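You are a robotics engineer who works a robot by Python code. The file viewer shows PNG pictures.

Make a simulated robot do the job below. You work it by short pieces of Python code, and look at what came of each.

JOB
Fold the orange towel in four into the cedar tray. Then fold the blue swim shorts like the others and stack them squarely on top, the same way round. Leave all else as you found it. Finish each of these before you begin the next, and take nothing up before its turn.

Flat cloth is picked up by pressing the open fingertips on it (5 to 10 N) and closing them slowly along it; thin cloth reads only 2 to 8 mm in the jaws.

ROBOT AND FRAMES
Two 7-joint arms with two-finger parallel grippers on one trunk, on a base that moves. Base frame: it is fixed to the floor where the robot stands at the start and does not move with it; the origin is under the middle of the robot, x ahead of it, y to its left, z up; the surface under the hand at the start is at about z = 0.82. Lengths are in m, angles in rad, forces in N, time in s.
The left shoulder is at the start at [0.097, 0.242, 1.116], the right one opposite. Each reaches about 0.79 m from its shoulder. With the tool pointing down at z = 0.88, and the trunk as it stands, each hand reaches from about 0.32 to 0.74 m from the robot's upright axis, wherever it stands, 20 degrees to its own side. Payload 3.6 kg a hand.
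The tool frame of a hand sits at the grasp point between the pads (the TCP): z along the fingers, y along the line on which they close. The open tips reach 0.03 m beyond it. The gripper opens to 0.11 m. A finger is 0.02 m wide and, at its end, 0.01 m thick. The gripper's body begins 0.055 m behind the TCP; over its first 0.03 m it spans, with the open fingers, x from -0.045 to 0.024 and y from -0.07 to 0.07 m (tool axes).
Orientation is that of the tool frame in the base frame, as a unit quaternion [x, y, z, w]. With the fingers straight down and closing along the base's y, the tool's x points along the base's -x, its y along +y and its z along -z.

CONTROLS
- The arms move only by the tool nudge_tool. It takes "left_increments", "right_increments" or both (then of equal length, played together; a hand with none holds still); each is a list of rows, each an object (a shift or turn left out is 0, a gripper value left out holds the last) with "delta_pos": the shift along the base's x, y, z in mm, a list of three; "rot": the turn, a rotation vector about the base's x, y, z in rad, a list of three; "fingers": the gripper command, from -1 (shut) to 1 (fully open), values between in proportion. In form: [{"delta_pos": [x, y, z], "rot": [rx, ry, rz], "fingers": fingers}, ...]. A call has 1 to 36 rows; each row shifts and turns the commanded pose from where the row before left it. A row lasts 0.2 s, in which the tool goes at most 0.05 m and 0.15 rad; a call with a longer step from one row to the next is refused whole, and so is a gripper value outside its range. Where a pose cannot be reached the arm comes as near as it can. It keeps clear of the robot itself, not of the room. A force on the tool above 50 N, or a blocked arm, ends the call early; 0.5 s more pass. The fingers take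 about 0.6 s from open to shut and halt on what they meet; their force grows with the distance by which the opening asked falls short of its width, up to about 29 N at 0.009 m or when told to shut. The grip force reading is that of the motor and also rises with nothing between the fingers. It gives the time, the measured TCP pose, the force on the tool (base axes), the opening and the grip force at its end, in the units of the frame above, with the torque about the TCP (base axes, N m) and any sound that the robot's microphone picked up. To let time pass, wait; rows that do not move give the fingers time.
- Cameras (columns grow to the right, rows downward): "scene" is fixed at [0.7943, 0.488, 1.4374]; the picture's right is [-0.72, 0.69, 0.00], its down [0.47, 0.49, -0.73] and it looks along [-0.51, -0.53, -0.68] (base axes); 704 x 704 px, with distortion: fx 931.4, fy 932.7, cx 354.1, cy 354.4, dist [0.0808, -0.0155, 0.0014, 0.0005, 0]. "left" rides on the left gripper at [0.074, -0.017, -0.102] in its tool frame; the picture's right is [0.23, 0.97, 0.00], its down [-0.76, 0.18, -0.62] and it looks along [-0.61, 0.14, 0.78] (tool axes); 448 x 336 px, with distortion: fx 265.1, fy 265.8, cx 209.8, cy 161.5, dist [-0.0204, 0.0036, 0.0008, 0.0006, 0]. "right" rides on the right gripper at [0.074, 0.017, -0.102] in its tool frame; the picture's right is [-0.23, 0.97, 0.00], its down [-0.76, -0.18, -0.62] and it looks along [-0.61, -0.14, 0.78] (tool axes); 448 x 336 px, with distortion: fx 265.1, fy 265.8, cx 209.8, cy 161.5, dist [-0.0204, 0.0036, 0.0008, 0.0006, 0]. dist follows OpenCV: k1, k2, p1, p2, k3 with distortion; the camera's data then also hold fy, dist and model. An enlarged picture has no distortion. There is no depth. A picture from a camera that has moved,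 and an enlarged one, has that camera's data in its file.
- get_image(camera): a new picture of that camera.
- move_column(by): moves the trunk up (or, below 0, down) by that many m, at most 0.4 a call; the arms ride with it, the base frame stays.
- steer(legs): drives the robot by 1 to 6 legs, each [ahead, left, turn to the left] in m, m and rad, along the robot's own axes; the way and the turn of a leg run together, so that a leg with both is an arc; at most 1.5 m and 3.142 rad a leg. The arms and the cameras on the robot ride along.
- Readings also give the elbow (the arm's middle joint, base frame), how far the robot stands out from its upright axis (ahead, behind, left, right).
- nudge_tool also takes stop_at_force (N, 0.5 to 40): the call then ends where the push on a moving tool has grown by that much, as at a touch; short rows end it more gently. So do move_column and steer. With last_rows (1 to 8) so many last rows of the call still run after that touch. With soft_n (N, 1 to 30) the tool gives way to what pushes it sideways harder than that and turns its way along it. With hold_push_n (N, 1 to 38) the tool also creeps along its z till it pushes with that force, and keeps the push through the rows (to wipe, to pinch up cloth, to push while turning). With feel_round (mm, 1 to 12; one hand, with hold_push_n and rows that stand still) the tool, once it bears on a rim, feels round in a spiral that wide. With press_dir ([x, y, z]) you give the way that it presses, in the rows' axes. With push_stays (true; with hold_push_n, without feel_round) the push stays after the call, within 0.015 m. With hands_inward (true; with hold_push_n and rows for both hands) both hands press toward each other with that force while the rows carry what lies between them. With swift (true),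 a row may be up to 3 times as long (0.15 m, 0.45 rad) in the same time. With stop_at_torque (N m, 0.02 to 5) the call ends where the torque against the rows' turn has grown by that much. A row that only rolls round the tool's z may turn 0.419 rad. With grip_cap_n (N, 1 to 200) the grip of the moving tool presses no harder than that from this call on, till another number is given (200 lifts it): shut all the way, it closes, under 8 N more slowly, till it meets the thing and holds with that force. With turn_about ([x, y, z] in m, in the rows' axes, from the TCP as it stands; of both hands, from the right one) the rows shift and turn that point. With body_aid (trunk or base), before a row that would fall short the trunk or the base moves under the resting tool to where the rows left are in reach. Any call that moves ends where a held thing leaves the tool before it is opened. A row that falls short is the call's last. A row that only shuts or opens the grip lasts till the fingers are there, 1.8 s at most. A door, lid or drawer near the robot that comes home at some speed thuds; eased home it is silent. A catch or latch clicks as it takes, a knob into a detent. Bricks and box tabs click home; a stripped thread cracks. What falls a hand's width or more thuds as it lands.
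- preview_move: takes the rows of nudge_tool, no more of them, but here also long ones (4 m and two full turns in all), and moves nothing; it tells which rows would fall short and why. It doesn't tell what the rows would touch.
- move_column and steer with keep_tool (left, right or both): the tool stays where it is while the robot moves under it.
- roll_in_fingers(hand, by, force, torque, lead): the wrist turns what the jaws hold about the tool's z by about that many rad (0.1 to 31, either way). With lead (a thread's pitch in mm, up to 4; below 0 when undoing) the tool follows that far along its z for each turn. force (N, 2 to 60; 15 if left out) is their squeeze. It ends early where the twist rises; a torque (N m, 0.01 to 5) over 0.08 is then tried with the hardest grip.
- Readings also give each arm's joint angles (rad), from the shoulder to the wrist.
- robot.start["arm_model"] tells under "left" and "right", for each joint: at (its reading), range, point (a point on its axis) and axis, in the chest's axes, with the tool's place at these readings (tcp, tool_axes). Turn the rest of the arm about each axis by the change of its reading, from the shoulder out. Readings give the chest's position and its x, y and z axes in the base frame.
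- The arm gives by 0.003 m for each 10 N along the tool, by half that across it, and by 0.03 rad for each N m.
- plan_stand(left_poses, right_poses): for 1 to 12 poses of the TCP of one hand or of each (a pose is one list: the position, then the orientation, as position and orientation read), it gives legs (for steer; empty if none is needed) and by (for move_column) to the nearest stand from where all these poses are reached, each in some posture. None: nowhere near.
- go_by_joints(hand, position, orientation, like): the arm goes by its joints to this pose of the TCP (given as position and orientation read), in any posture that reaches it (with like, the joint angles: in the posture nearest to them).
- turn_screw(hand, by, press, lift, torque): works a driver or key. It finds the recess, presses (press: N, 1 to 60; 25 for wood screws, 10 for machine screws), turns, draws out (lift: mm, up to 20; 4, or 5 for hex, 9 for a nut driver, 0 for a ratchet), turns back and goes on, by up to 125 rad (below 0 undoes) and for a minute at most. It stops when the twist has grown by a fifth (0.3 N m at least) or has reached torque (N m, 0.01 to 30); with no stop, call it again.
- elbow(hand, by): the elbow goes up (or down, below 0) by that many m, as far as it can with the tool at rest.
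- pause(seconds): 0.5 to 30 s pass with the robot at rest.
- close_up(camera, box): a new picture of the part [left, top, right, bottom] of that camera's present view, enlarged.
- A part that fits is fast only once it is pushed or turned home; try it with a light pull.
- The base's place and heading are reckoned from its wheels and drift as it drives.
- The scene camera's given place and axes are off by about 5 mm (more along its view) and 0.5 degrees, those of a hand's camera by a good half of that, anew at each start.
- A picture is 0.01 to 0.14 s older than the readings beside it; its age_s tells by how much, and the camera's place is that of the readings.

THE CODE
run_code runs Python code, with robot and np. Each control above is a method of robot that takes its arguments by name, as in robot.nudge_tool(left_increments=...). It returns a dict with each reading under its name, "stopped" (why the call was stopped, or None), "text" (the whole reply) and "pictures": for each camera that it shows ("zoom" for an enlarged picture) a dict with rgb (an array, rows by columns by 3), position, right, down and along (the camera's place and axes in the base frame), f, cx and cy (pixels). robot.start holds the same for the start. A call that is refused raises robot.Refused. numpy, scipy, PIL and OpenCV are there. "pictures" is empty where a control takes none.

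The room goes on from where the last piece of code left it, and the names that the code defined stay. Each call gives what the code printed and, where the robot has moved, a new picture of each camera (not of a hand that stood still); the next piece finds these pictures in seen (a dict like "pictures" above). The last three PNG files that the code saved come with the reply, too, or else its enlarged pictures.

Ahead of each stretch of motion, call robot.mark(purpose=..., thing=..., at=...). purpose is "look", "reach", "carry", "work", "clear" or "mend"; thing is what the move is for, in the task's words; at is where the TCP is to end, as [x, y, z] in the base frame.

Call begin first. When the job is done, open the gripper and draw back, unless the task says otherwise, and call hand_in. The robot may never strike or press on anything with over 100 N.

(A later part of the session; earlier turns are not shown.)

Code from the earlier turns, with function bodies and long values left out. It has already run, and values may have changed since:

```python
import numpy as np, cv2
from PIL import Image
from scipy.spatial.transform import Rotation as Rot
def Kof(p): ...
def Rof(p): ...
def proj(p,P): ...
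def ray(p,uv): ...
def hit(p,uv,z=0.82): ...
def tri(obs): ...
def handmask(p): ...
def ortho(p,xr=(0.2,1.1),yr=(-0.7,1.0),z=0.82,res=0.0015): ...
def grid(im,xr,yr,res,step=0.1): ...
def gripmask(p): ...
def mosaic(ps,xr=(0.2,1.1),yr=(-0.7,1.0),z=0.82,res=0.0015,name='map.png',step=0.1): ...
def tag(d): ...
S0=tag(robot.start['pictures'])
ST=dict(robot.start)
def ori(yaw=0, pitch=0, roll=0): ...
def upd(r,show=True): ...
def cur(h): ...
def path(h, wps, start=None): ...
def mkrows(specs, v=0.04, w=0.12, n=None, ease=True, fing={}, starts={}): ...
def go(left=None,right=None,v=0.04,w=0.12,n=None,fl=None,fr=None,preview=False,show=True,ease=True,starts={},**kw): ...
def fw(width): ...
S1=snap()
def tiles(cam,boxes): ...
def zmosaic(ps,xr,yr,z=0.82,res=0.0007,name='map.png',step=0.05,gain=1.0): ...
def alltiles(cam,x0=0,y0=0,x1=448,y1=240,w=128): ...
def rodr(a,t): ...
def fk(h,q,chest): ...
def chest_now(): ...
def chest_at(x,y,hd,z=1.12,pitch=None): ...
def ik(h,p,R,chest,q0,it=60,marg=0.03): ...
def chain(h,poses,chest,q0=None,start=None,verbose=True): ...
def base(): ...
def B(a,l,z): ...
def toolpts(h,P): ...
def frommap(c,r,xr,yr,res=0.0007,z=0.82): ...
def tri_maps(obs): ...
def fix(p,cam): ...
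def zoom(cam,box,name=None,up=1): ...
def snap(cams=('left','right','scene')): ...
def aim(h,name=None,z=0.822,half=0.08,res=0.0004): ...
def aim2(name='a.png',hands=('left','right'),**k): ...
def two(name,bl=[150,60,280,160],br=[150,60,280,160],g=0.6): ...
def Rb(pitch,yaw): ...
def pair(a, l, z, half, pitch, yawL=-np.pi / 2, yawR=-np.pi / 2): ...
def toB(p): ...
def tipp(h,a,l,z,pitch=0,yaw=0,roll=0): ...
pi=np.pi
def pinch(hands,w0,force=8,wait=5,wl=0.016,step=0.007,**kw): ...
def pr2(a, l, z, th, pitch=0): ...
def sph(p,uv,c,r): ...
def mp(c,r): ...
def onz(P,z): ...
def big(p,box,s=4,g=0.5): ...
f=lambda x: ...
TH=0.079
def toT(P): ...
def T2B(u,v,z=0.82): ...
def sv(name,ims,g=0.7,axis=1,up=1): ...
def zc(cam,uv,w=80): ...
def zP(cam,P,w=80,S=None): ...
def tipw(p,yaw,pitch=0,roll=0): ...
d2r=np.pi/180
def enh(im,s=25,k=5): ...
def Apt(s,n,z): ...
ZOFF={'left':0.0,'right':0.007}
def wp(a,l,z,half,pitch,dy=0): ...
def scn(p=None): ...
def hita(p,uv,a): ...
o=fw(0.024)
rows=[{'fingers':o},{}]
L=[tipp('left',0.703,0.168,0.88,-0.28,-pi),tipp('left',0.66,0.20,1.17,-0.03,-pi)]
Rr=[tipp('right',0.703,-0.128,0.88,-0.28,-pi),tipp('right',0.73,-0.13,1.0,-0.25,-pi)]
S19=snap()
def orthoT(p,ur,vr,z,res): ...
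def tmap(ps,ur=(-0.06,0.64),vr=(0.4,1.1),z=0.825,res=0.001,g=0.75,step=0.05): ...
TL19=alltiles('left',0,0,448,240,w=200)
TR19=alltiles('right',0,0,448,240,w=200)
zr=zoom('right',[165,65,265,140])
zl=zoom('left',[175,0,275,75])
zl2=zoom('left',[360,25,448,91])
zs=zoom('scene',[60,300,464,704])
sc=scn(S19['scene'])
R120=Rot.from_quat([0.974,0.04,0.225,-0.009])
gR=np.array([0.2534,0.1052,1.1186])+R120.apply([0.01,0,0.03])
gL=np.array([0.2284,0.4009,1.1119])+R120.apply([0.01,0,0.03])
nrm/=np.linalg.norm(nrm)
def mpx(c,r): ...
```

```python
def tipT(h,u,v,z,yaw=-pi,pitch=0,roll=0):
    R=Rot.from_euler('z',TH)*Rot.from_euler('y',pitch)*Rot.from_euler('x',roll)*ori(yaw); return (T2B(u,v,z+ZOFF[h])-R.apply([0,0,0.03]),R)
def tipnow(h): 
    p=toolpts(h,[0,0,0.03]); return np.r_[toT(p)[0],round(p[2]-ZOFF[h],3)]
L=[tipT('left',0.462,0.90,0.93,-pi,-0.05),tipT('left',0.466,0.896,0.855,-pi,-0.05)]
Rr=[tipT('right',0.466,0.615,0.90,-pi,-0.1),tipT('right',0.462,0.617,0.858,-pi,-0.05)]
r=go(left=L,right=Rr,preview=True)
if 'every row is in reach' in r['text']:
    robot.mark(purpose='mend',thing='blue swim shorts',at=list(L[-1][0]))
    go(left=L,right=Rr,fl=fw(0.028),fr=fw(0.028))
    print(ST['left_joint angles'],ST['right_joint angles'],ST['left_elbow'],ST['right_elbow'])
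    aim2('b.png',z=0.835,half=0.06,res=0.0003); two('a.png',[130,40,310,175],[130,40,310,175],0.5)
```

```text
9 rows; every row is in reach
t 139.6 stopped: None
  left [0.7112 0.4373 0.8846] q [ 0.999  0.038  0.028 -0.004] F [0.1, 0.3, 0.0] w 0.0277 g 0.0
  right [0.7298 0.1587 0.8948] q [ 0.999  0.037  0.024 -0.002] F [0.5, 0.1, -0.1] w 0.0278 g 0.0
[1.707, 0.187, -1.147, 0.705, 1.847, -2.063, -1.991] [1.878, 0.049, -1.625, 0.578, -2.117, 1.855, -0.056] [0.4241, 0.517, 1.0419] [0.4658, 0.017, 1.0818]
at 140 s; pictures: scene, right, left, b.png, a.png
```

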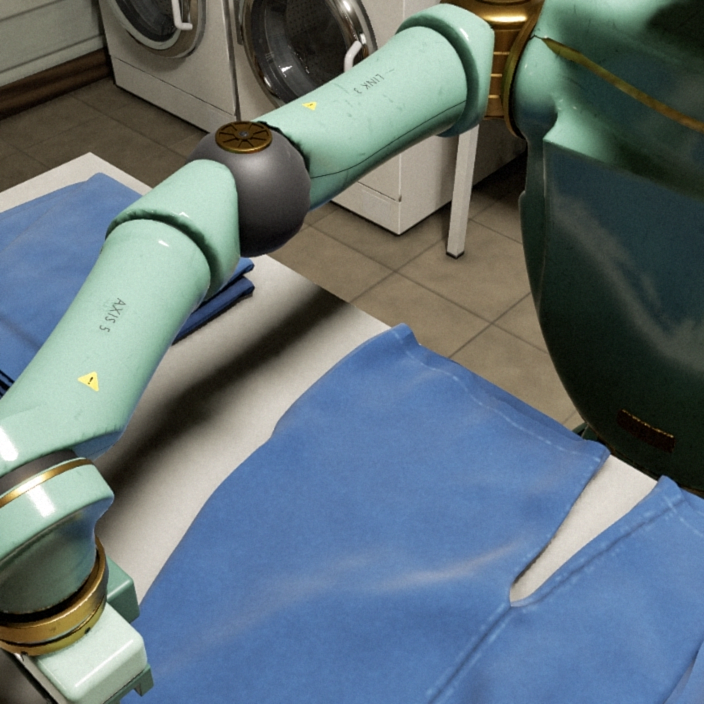

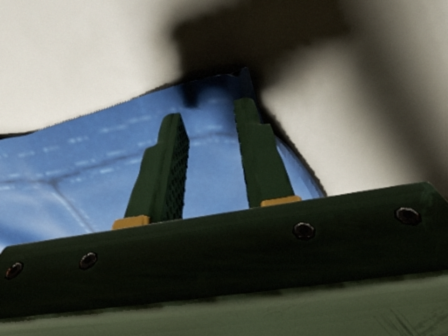

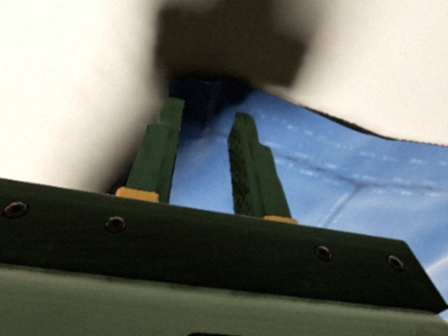

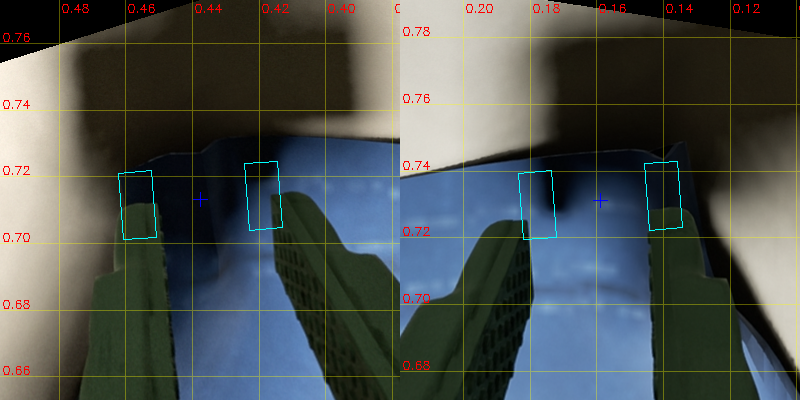

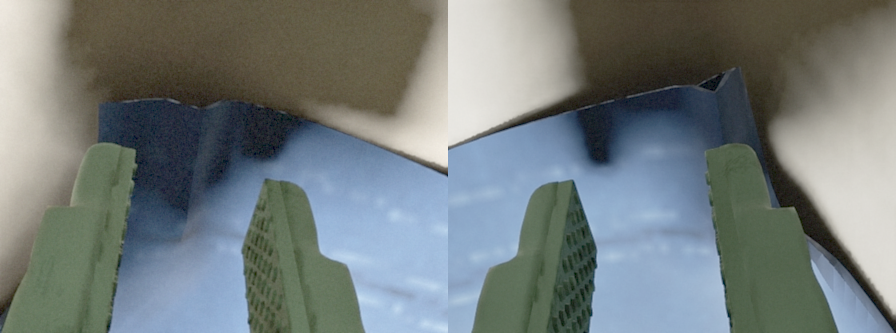

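```python
go(left=[tipT('left',0.465,0.893,0.833,-pi,-0.05)],right=[tipT('right',0.462,0.614,0.833,-pi,-0.05)],n=2,show=False)
pinch(('left','right'),0.028,force=7,wait=5,wl=0.016,step=0.006)
two('a.png',[150,70,280,168],[150,70,280,168],0.45); print(tipnow('left'),tipnow('right'))
```

```text
t 147.5 stopped: None
  left [0.7104 0.4346 0.8521] q [0.999 0.042 0.024 0.001] F [0.2, 0.2, 7.0] w 0.0027 g 29.3
  right [0.7292 0.1563 0.862 ] q [0.999 0.041 0.026 0.002] F [0.9, -0.3, 7.2] w 0.0081 g 4.7
[0.465 0.893 0.822] [0.462 0.614 0.825]
at 148 s; pictures: scene, right, left, a.png
```

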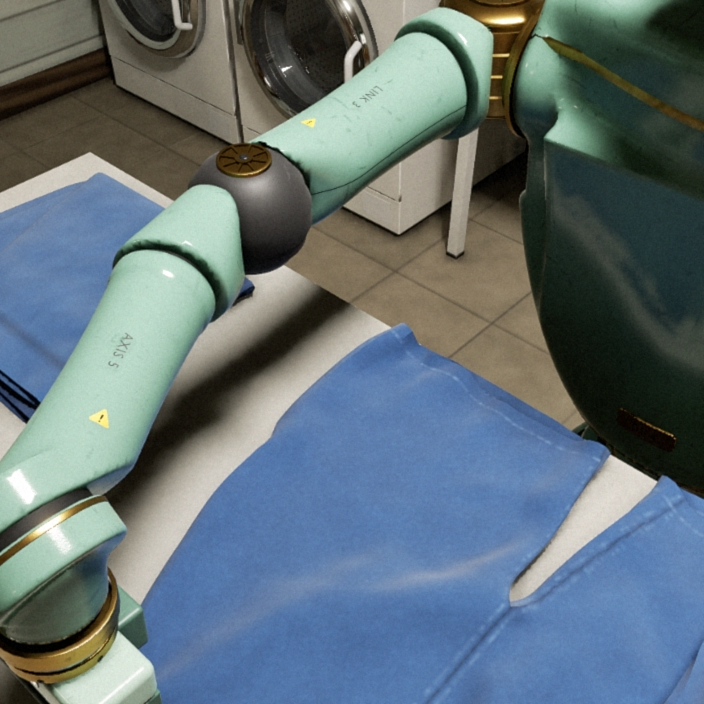

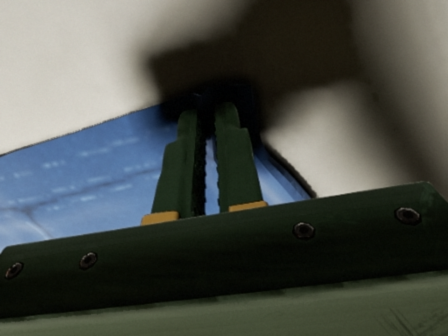

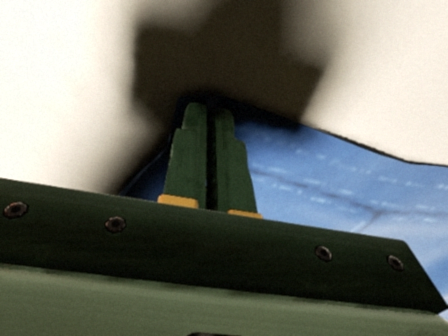

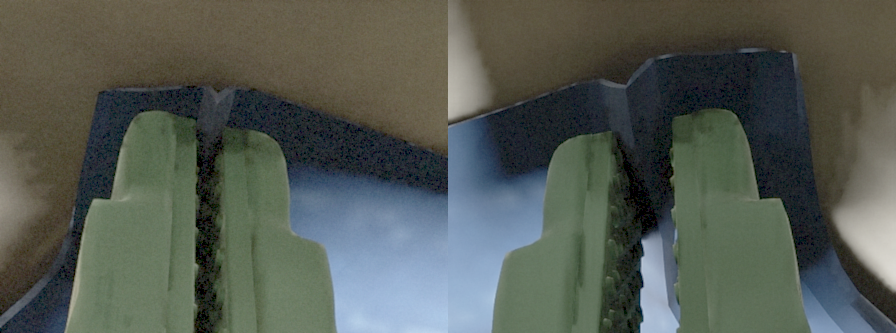

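```python
r=upd(robot.nudge_tool(right_increments=[{'fingers':-1.0,'delta_pos':[0,0,1.0]},{'fingers':-1.0}]))
two('a.png',[150,70,280,168],[150,70,280,168],0.45); print(tipnow('left'),tipnow('right'))
```

```text
t 148.6 stopped: None
  left [0.7104 0.4346 0.8521] q [0.999 0.042 0.023 0.001] F [-0.4, -0.3, 6.7] w 0.0027 g 28.8
  right [0.729  0.1573 0.8624] q [0.999 0.042 0.026 0.001] F [0.5, 1.2, 4.4] w 0.0029 g 23.1
[0.465 0.893 0.822] [0.462 0.615 0.825]
at 149 s; pictures: scene, right, a.png
```

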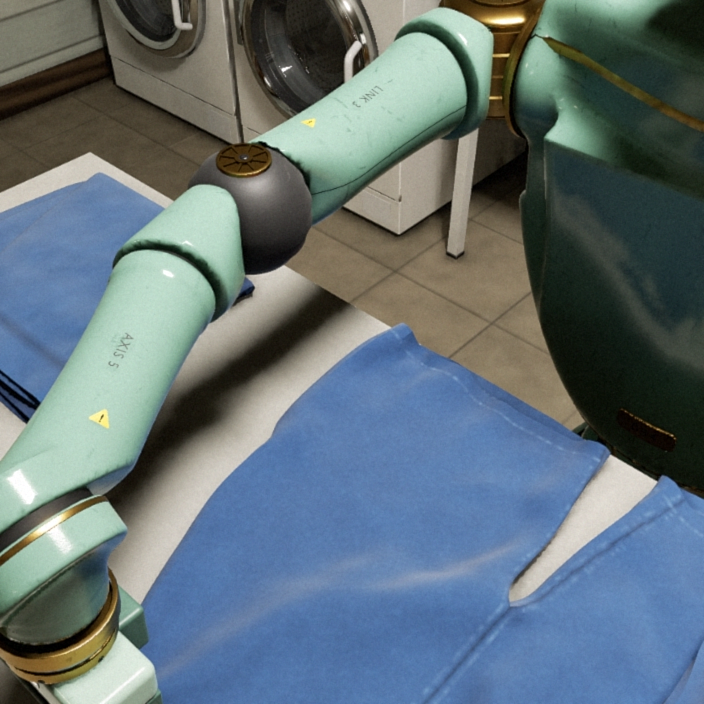

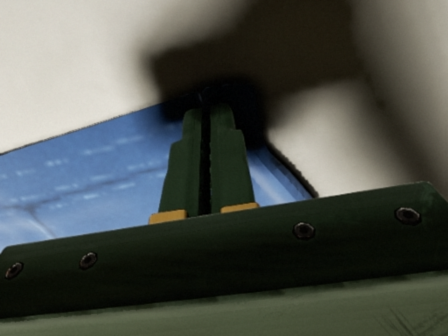

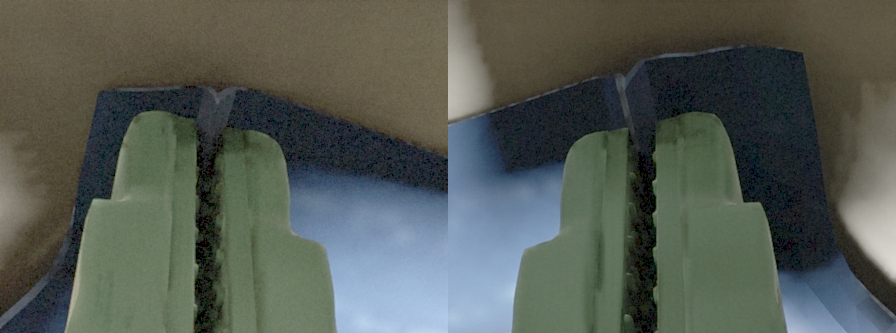

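```python
L=[tipT('left',0.462,0.882,0.858,-pi,-0.05),tipT('left',0.455,0.845,0.872,-pi,-0.05),tipT('left',0.449,0.808,0.856,-pi,-0.05),tipT('left',0.447,0.795,0.830,-pi,-0.05)]
Rr=[tipT('right',0.459,0.606,0.858,-pi,-0.05),tipT('right',0.452,0.570,0.868,-pi,-0.05),tipT('right',0.446,0.533,0.856,-pi,-0.05),tipT('right',0.444,0.520,0.845,-pi,-0.05)]
robot.mark(purpose='mend',thing='blue swim shorts',at=list(L[-1][0]))
go(left=L,right=Rr,v=0.018)
z=zoom('left',[40,40,260,205]); sv('a.png',[z['rgb'],enh(z['rgb'],10,3)],g=0.55,up=1.5)
```

```text
t 151.1 stopped: None
  left [0.701  0.3344 0.8557] q [0.999 0.039 0.025 0.   ] F [-0.3, -0.2, 0.0] w 0.0027 g 28.8
  right [0.7198 0.0595 0.8789] q [ 0.999  0.037  0.023 -0.003] F [-0.1, 0.9, -0.1] w 0.0029 g 22.8
at 151 s; pictures: scene, right, left, a.png
```

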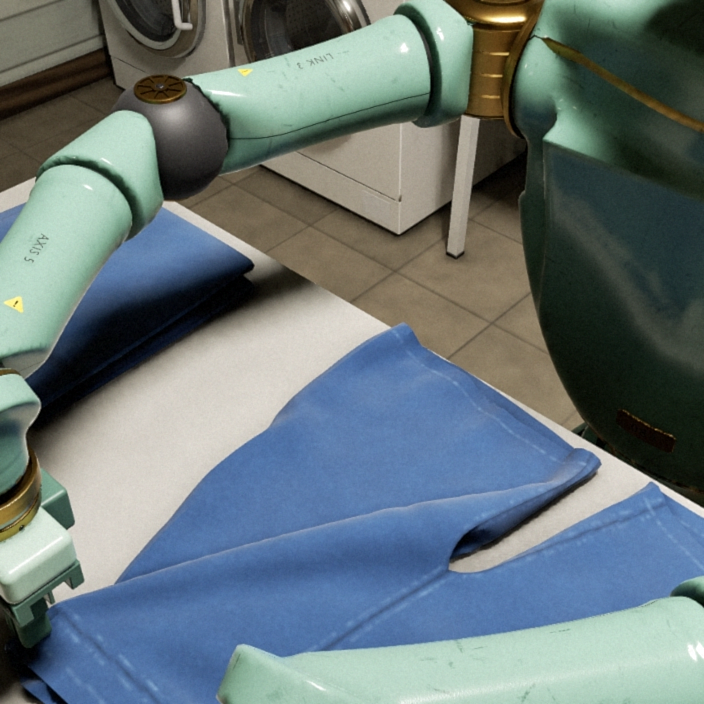

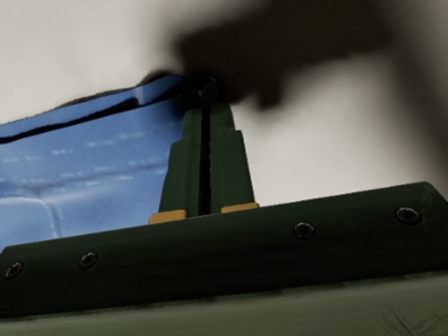

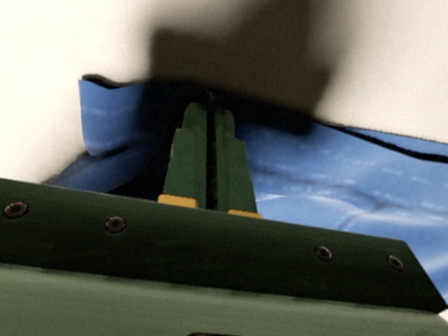

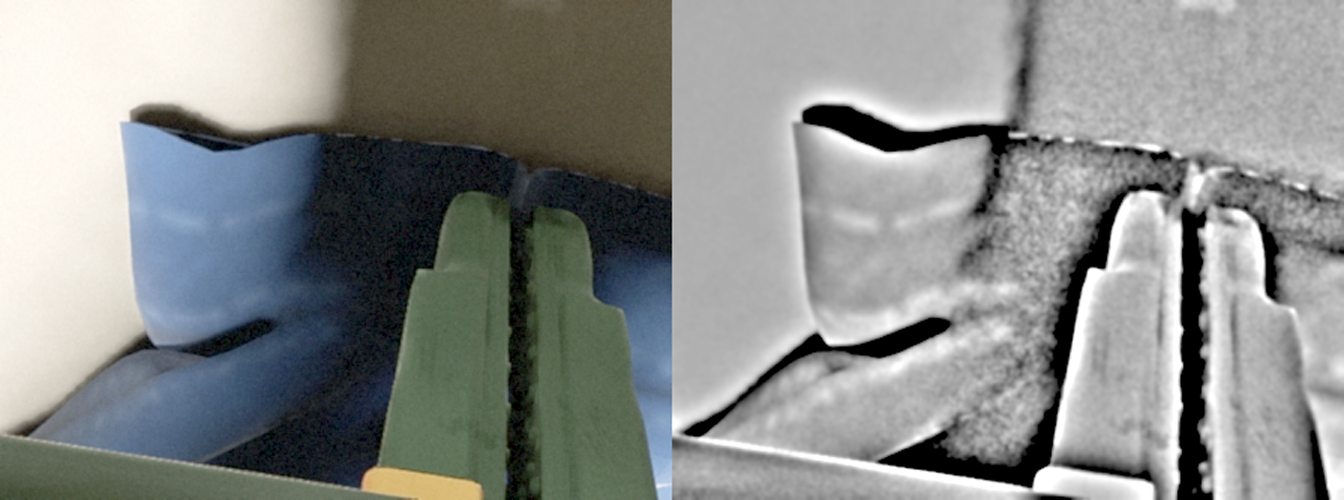

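```python
def zavg(cam,box,n=8):
    ps=[zoom(cam,box) for _ in range(n)]; p=dict(ps[0]); p['rgb']=np.mean([q['rgb'] for q in ps],0); return p
def tone(im,s=20):
    im=im.astype(np.float32); b=cv2.GaussianBlur(im.mean(2),(0,0),s)[...,None]
    return np.clip((im/(b+6)*110),0,255).astype(np.uint8)
z=zavg('left',[40,65,210,193])
Image.fromarray(cv2.resize(np.hstack([tone(z['rgb']),enh(z['rgb'],8,5)]),None,fx=1.5,fy=1.5,interpolation=cv2.INTER_CUBIC)).save('a.png')
TLx=alltiles('left',0,40,448,220,w=200);TRx=alltiles('right',0,40,300,240,w=200)
Image.fromarray(np.vstack([tmap(T,(0.33,0.52),(0.45,0.95),res=0.0004,z=zz,g=0.5,step=0.02) for T,zz in((TLx,0.828),(TRx,0.835))])).save('b.png')
```

```text
at 151 s; pictures: a.png, b.png
```

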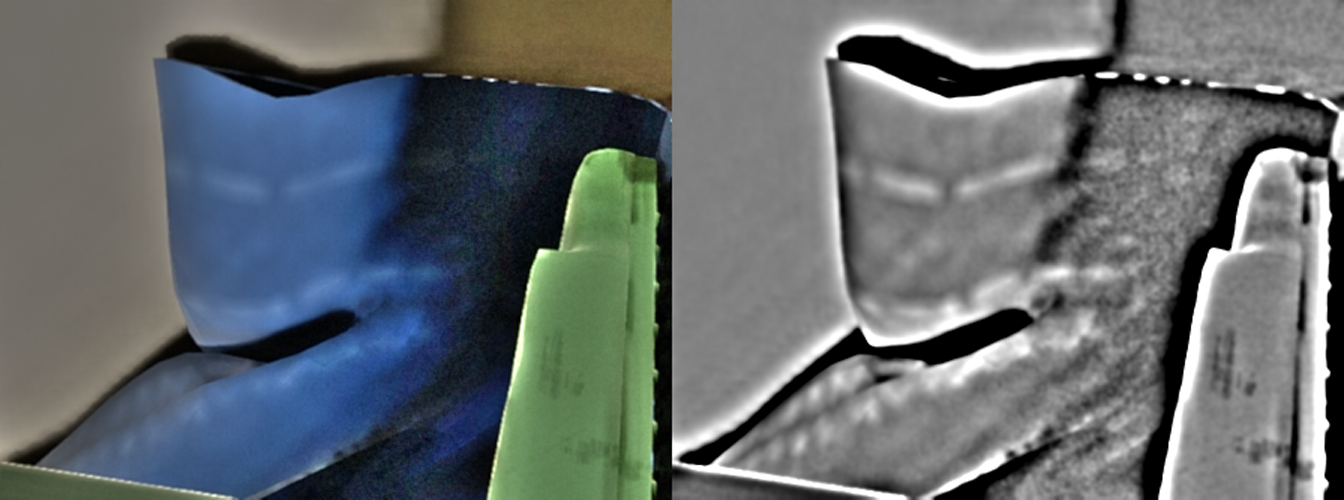

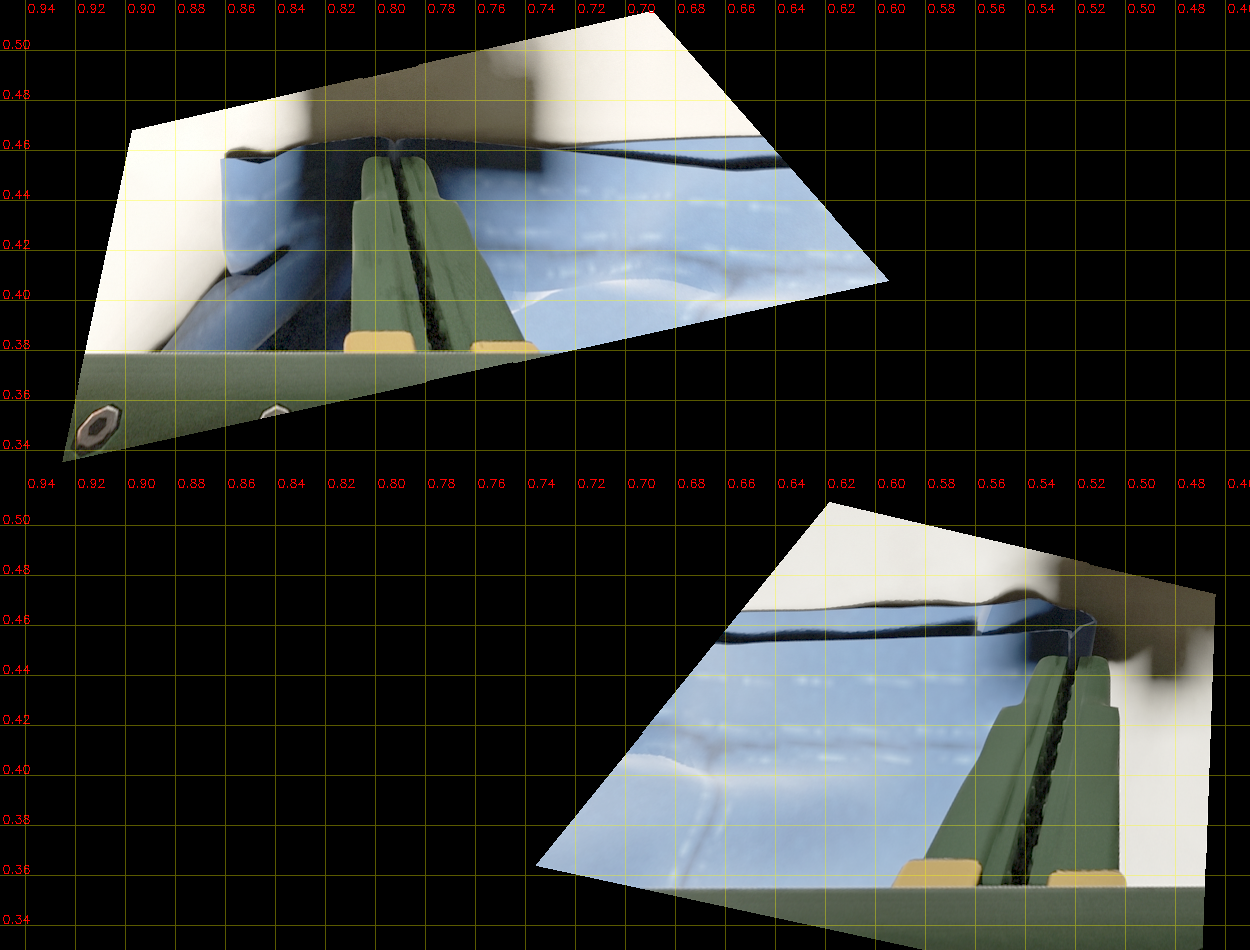

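```python
go(left=[tipT('left',0.446,0.78,0.836,-pi,-0.05),tipT('left',0.445,0.767,0.831,-pi,-0.05)],right=[tipT('right',0.443,0.507,0.845,-pi,-0.05),tipT('right',0.442,0.496,0.845,-pi,-0.05)],v=0.015,show=False)
upd(robot.nudge_tool(left_increments=[{'fingers':fw(0.028)},{}]),False)
go(left=[tipT('left',0.445,0.772,0.856,-pi,-0.05),tipT('left',0.443,0.80,0.862,-pi,-0.05),tipT('left',0.440,0.818,0.856,-pi,-0.05)],v=0.02)
z=zavg('left',[110,40,310,190],4); sv('a.png',[tone(z['rgb']),enh(z['rgb'],8,4)],g=1,up=1.5)
aim2('b.png',hands=('left',),z=0.833,half=0.07,res=0.00025)
```

```text
t 155.0 stopped: None
  left [0.6907 0.3578 0.8854] q [ 0.999  0.039  0.025 -0.001] F [0.2, -0.2, 0.0] w 0.0277 g 0.1
  right [0.7189 0.0364 0.8819] q [ 0.999  0.039  0.025 -0.002] F [-0.2, 0.5, -0.4] w 0.0029 g 23.3
at 155 s; pictures: scene, right, left, a.png, b.png
```

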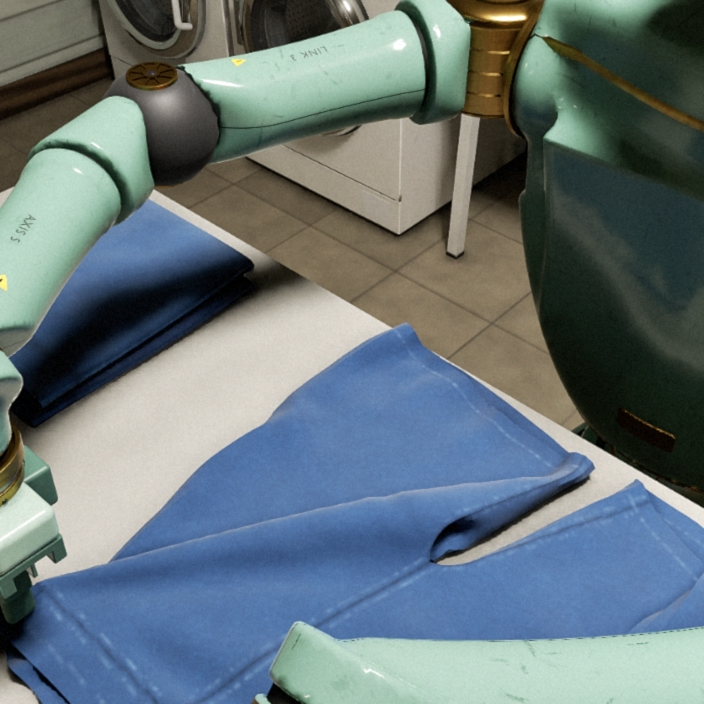

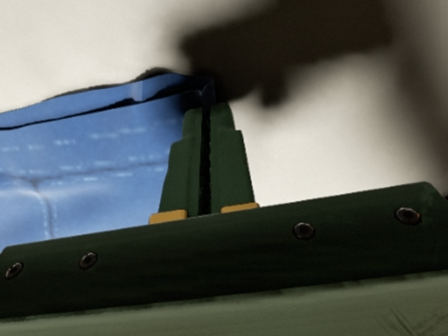

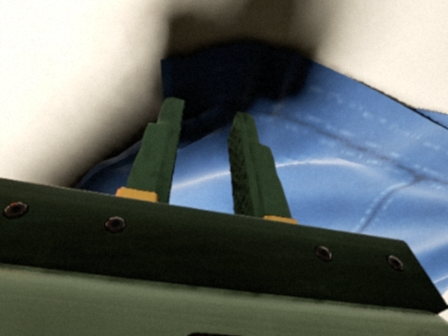

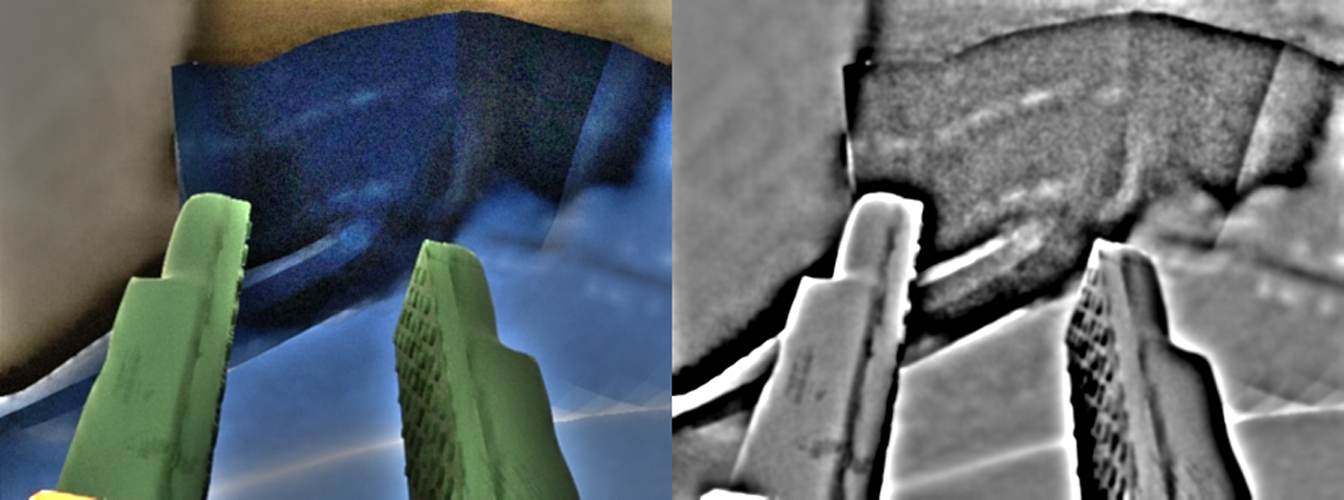

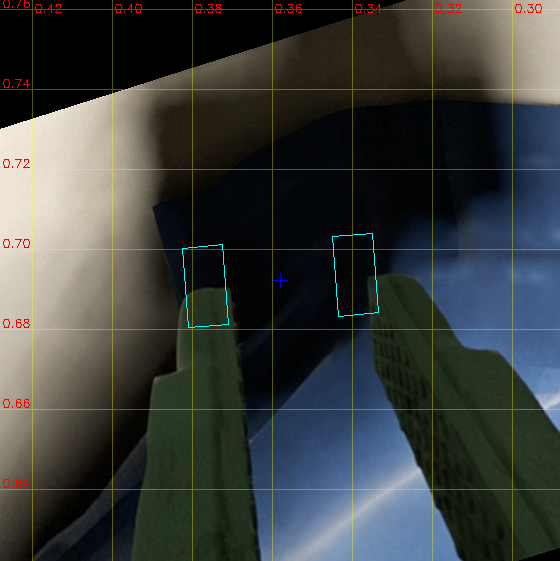

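```python
go(left=[tipw([0.703,0.366,0.850],-157*d2r,-0.05),tipw([0.705,0.368,0.838],-155*d2r,-0.04)],v=0.02)
z=zavg('left',[130,50,290,170],3); sv('a.png',[tone(z['rgb']),enh(z['rgb'],8,4)],g=1,up=1.5)
```

```text
t 156.6 stopped: None
  left [0.7041 0.3679 0.8675] q [0.976 0.219 0.019 0.005] F [0.5, -0.1, -0.1] w 0.0277 g 0.0
  right [0.719  0.0365 0.8818] q [ 0.999  0.039  0.025 -0.002] F [-0.3, 0.8, -0.6] w 0.0029 g 22.4
at 157 s; pictures: scene, left, a.png
```

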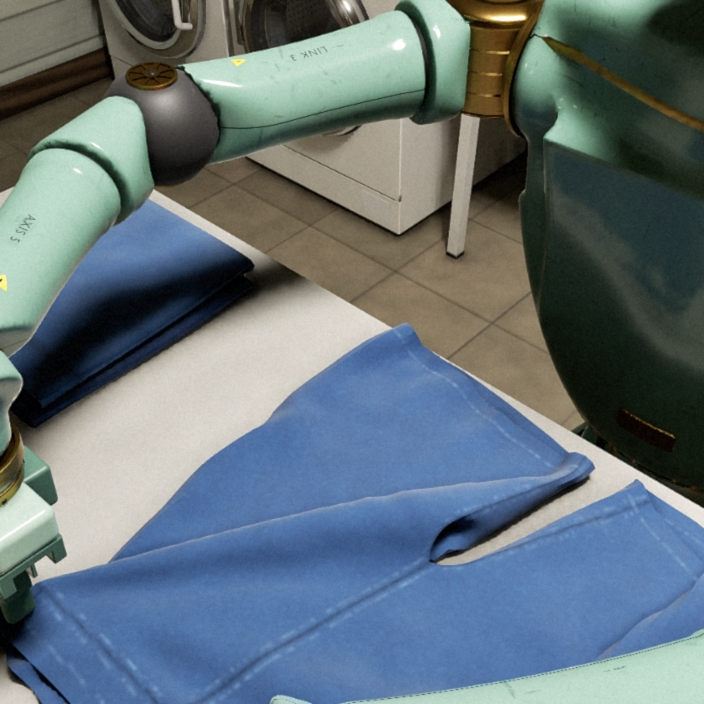

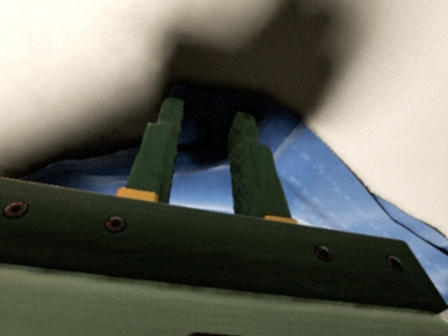

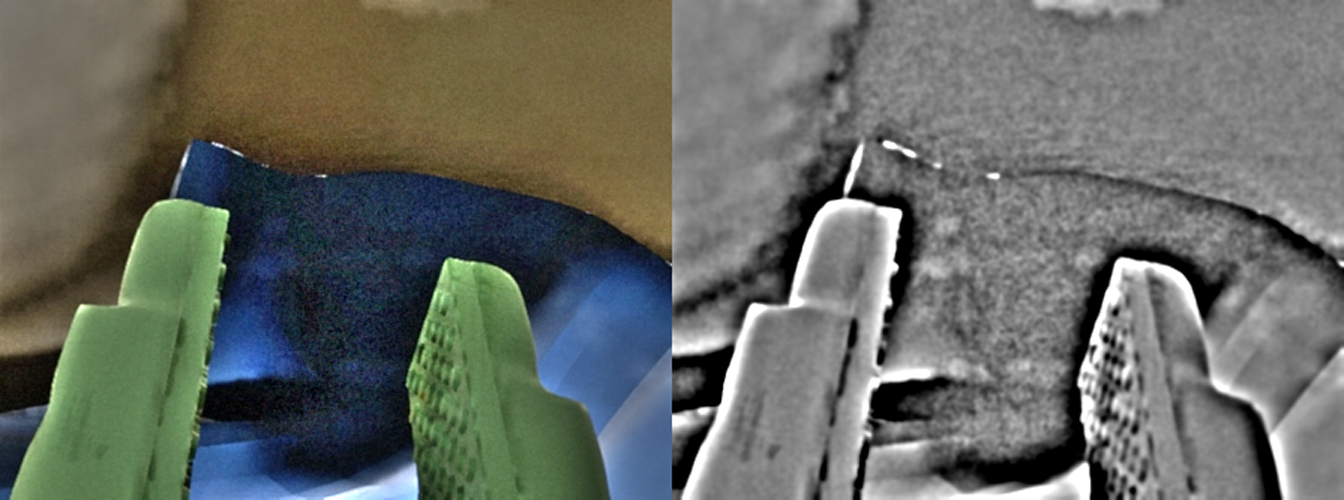

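```python
go(left=[tipw([0.706,0.368,0.831],-155*d2r,-0.04)],n=1,show=False)
def pinch(hands,w0,force=7,wait=4,wl=0.016,step=0.007,**kw):
    ws=np.linspace(w0,wl,max(2,int(round((w0-wl)/step))+1))[1:]
    rows=[{} for _ in range(wait)]+[{'fingers':float(fw(w))} for w in ws]+[{'fingers':-1.0}]
    r=upd(robot.nudge_tool(**{h+'_increments':rows for h in hands},hold_push_n=force,**kw))
    loose=[h for h in hands if r[h+'_grip_force']<12]
    if loose: r=upd(robot.nudge_tool(**{h+'_increments':[{'fingers':-1.0,'delta_pos':[0,0,1.0]},{'fingers':-1.0}] for h in loose}))
    return r
pinch(('left',),0.028,step=0.006)
z=zavg('left',[130,50,290,170],3); sv('a.png',[tone(z['rgb']),enh(z['rgb'],8,4)],g=1,up=1.5); print(tipnow('left'),tipnow('right'))
```

```text
t 159.2 stopped: None
  left [0.7055 0.3673 0.8525] q [0.976 0.215 0.019 0.005] F [0.5, -0.2, 7.9] w 0.0026 g 21.5
  right [0.7185 0.0364 0.8821] q [ 0.999  0.04   0.026 -0.003] F [-0.1, 0.6, -0.4] w 0.0029 g 23.5
[0.455 0.827 0.823] [0.442 0.496 0.845]
at 159 s; pictures: scene, left, a.png
```

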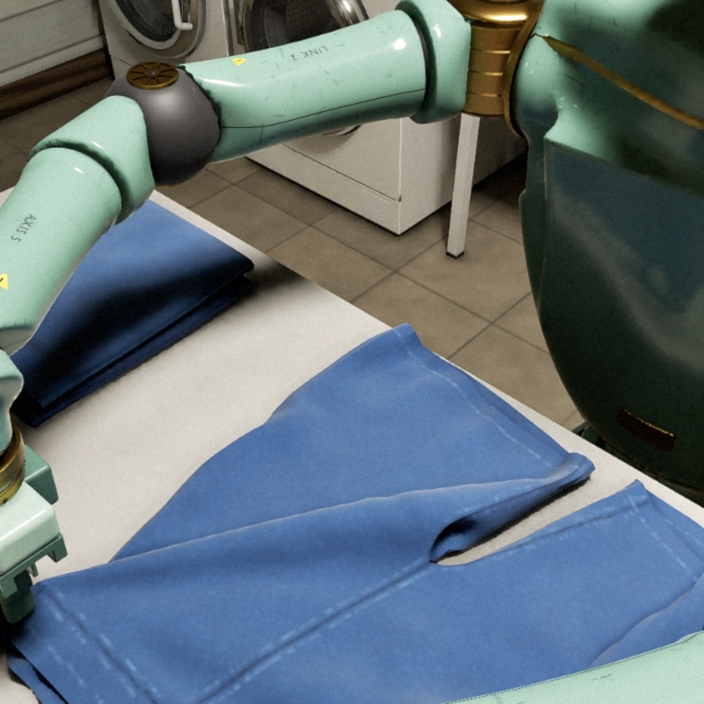

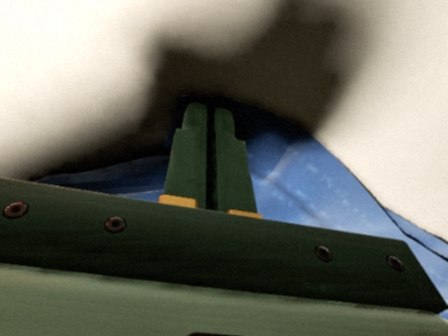

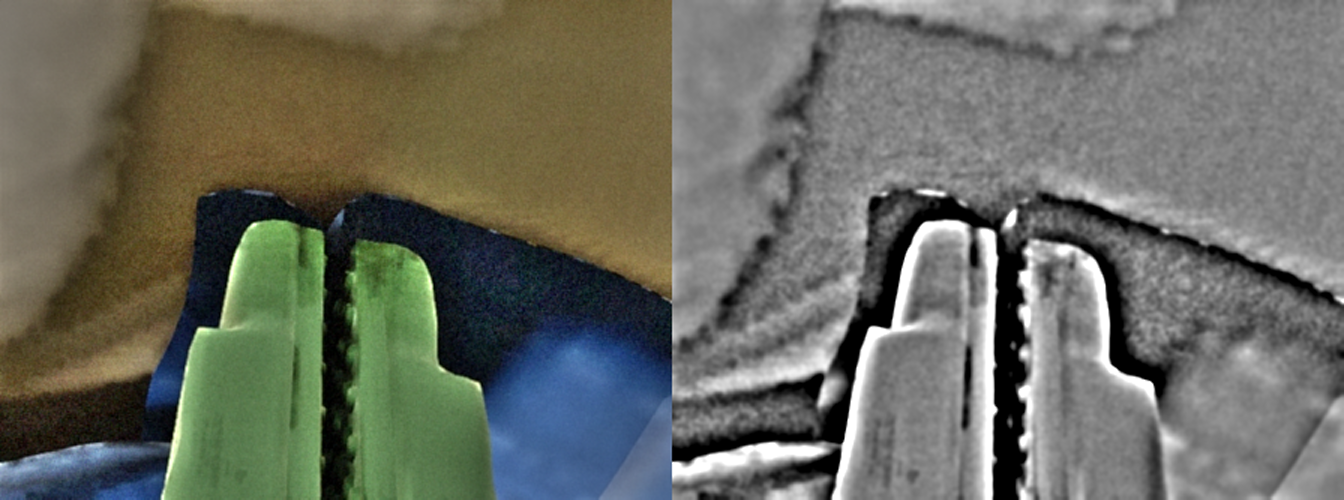

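```python
L=[tipT('left',0.456,0.84,0.862,-165*d2r,-0.05),tipT('left',0.456,0.895,0.875,-175*d2r,-0.05),tipT('left',0.452,0.95,0.862,-pi,-0.05),tipT('left',0.45,0.968,0.85,-pi,-0.05)]
Rr=[tipT('right',0.446,0.520,0.872,-pi,-0.05),tipT('right',0.452,0.58,0.888,-pi,-0.05),tipT('right',0.452,0.635,0.862,-pi,-0.05),tipT('right',0.450,0.655,0.831,-pi,-0.05)]
robot.mark(purpose='mend',thing='blue swim shorts',at=list(Rr[-1][0]))
go(left=L,right=Rr,v=0.02)
z=zavg('right',[180,20,400,185],4); sv('a.png',[tone(z['rgb']),enh(z['rgb'],8,4)],g=1,up=1.5)
TRx=alltiles('right',0,0,448,240,w=200)
Image.fromarray(tmap(TRx,(0.33,0.52),(0.5,0.95),res=0.0004,z=0.835,g=0.5,step=0.02)).save('b.png')
```

```text
t 162.1 stopped: None
  left [0.6891 0.5082 0.8774] q [ 0.999  0.039  0.025 -0.003] F [-0.3, -0.5, 0.1] w 0.0026 g 21.3
  right [0.7145 0.1957 0.8689] q [0.999 0.04  0.028 0.002] F [0.1, 0.0, 2.3] w 0.0029 g 22.9
at 162 s; pictures: scene, right, left, a.png, b.png
```

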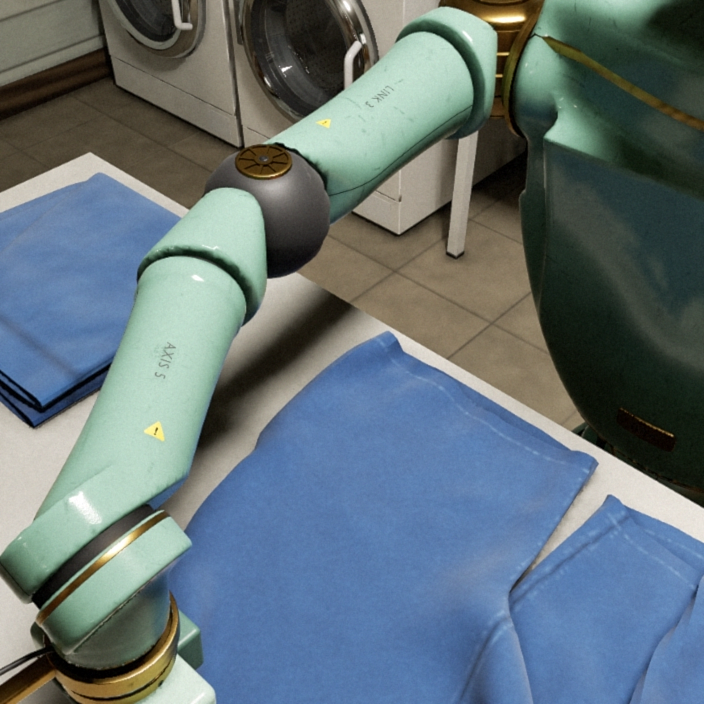

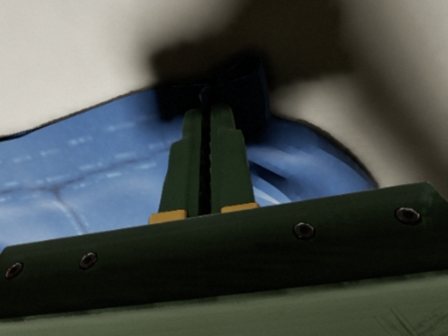

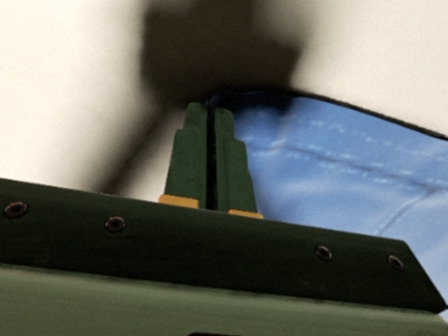

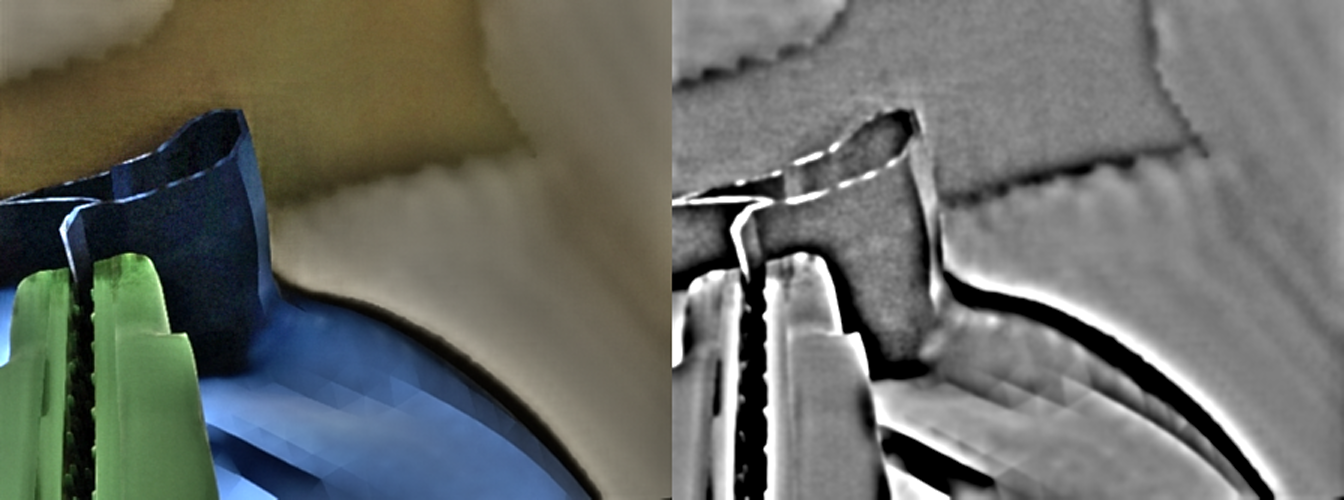

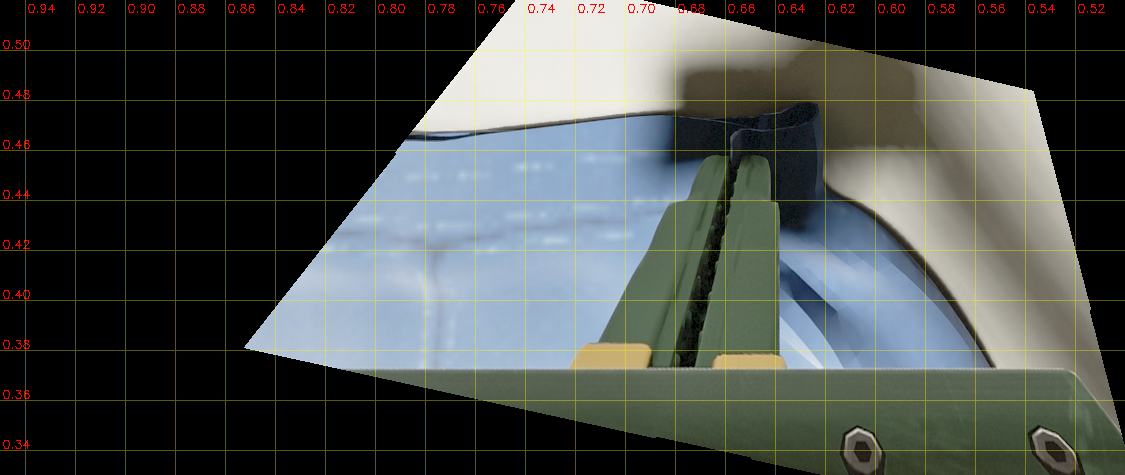

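```python
upd(robot.nudge_tool(right_increments=[{'fingers':fw(0.026),'delta_pos':[0,0,1]},{}]),False)
go(right=[tipT('right',0.451,0.653,0.853,-pi,-0.05),tipT('right',0.456,0.626,0.856,-pi,-0.05)],v=0.02)
z=zavg('right',[130,30,310,165],4); sv('a.png',[tone(z['rgb']),enh(z['rgb'],8,4)],g=1,up=1.5)
TRx=[zavg('right',b,3) for b in([130,30,310,165],[0,40,200,190],[230,60,430,210])]
Image.fromarray(tmap(TRx,(0.36,0.52),(0.53,0.85),res=0.0003,z=0.837,g=0.4,step=0.02)).save('b.png')
```

```text
t 164.0 stopped: None
  left [0.6891 0.5079 0.8771] q [ 0.999  0.039  0.025 -0.003] F [-0.3, -0.4, -0.2] w 0.0026 g 21.4
  right [0.7224 0.1671 0.8938] q [ 0.999  0.04   0.024 -0.002] F [0.4, 0.0, -0.4] w 0.0257 g 0.1
code57:22: RuntimeWarning: invalid value encountered in power
  out=np.clip((acc/np.maximum(Wt,1e-6)[...,None]/255.)**g*255,0,255).astype(np.uint8)
code57:22: RuntimeWarning: invalid value encountered in cast
  out=np.clip((acc/np.maximum(Wt,1e-6)[...,None]/255.)**g*255,0,255).astype(np.uint8)
at 164 s; pictures: scene, right, a.png, b.png
```

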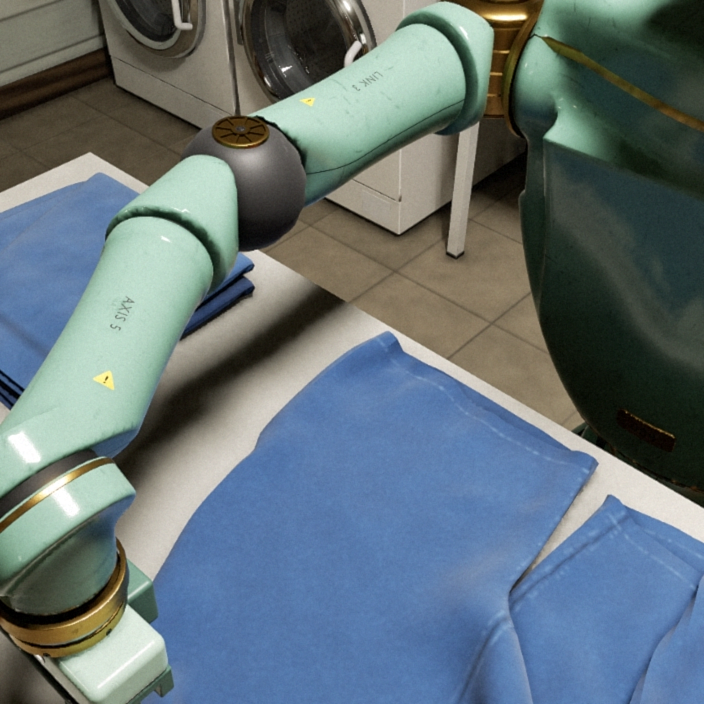

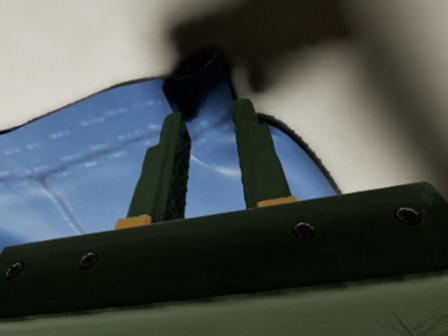

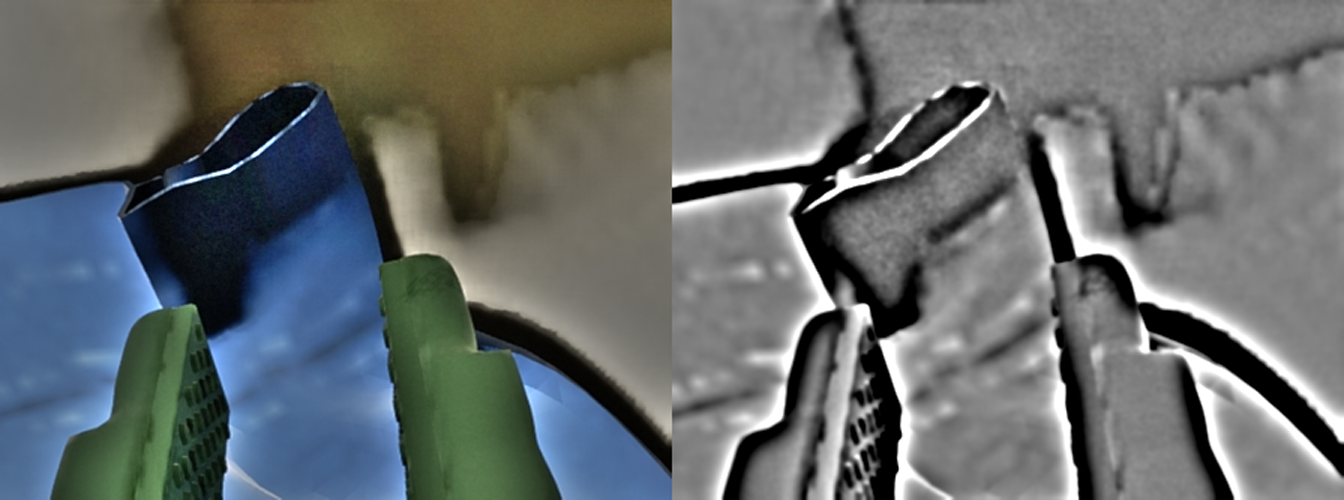

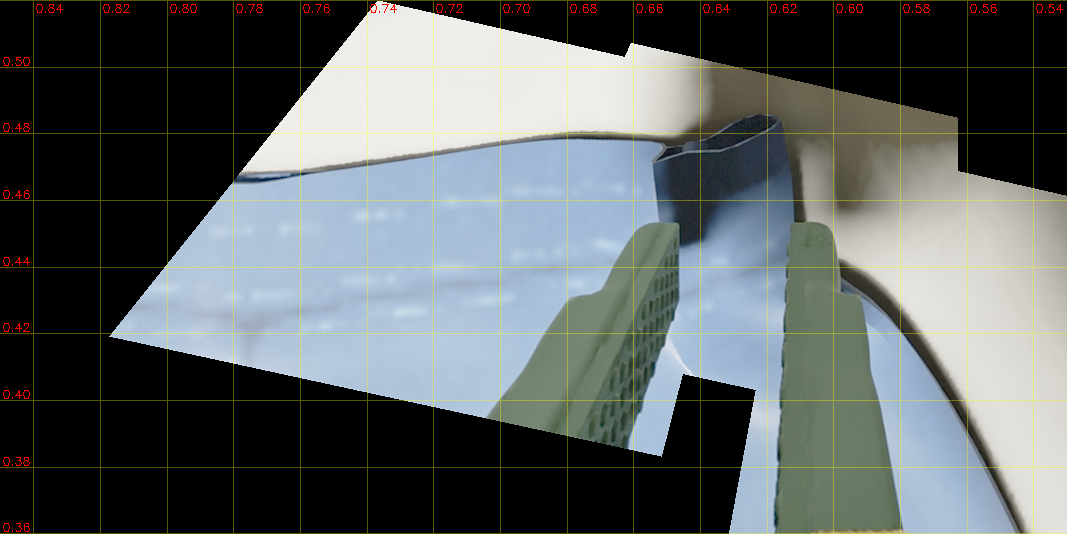

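```python
eU=np.array([np.cos(TH),np.sin(TH),0]);eV=np.array([-np.sin(TH),np.cos(TH),0])
go(right=[tipT('right',0.462,0.608,0.848,-pi,-0.05,0.03),tipT('right',0.463,0.606,0.831,-pi,-0.05,0.035)],v=0.02,fr=fw(0.045),show=False)
rows=[{}]*4+[{'delta_pos':list(eV*5)}]*9+[{}]
r=upd(robot.nudge_tool(right_increments=rows,hold_push_n=4)); print(tipnow('right'))
z=zavg('right',[130,40,310,175],4); sv('a.png',[tone(z['rgb']),enh(z['rgb'],8,4)],g=1,up=1.5)
```

```text
t 168.4 stopped: None
  left [0.689  0.5081 0.8772] q [ 0.999  0.039  0.025 -0.003] F [-0.2, -0.2, 0.0] w 0.0026 g 21.7
  right [0.7281 0.1919 0.8593] q [ 0.999  0.04   0.026 -0.019] F [0.7, -1.5, 3.3] w 0.0446 g 0.0
[0.464 0.651 0.822]
at 168 s; pictures: scene, right, a.png
```

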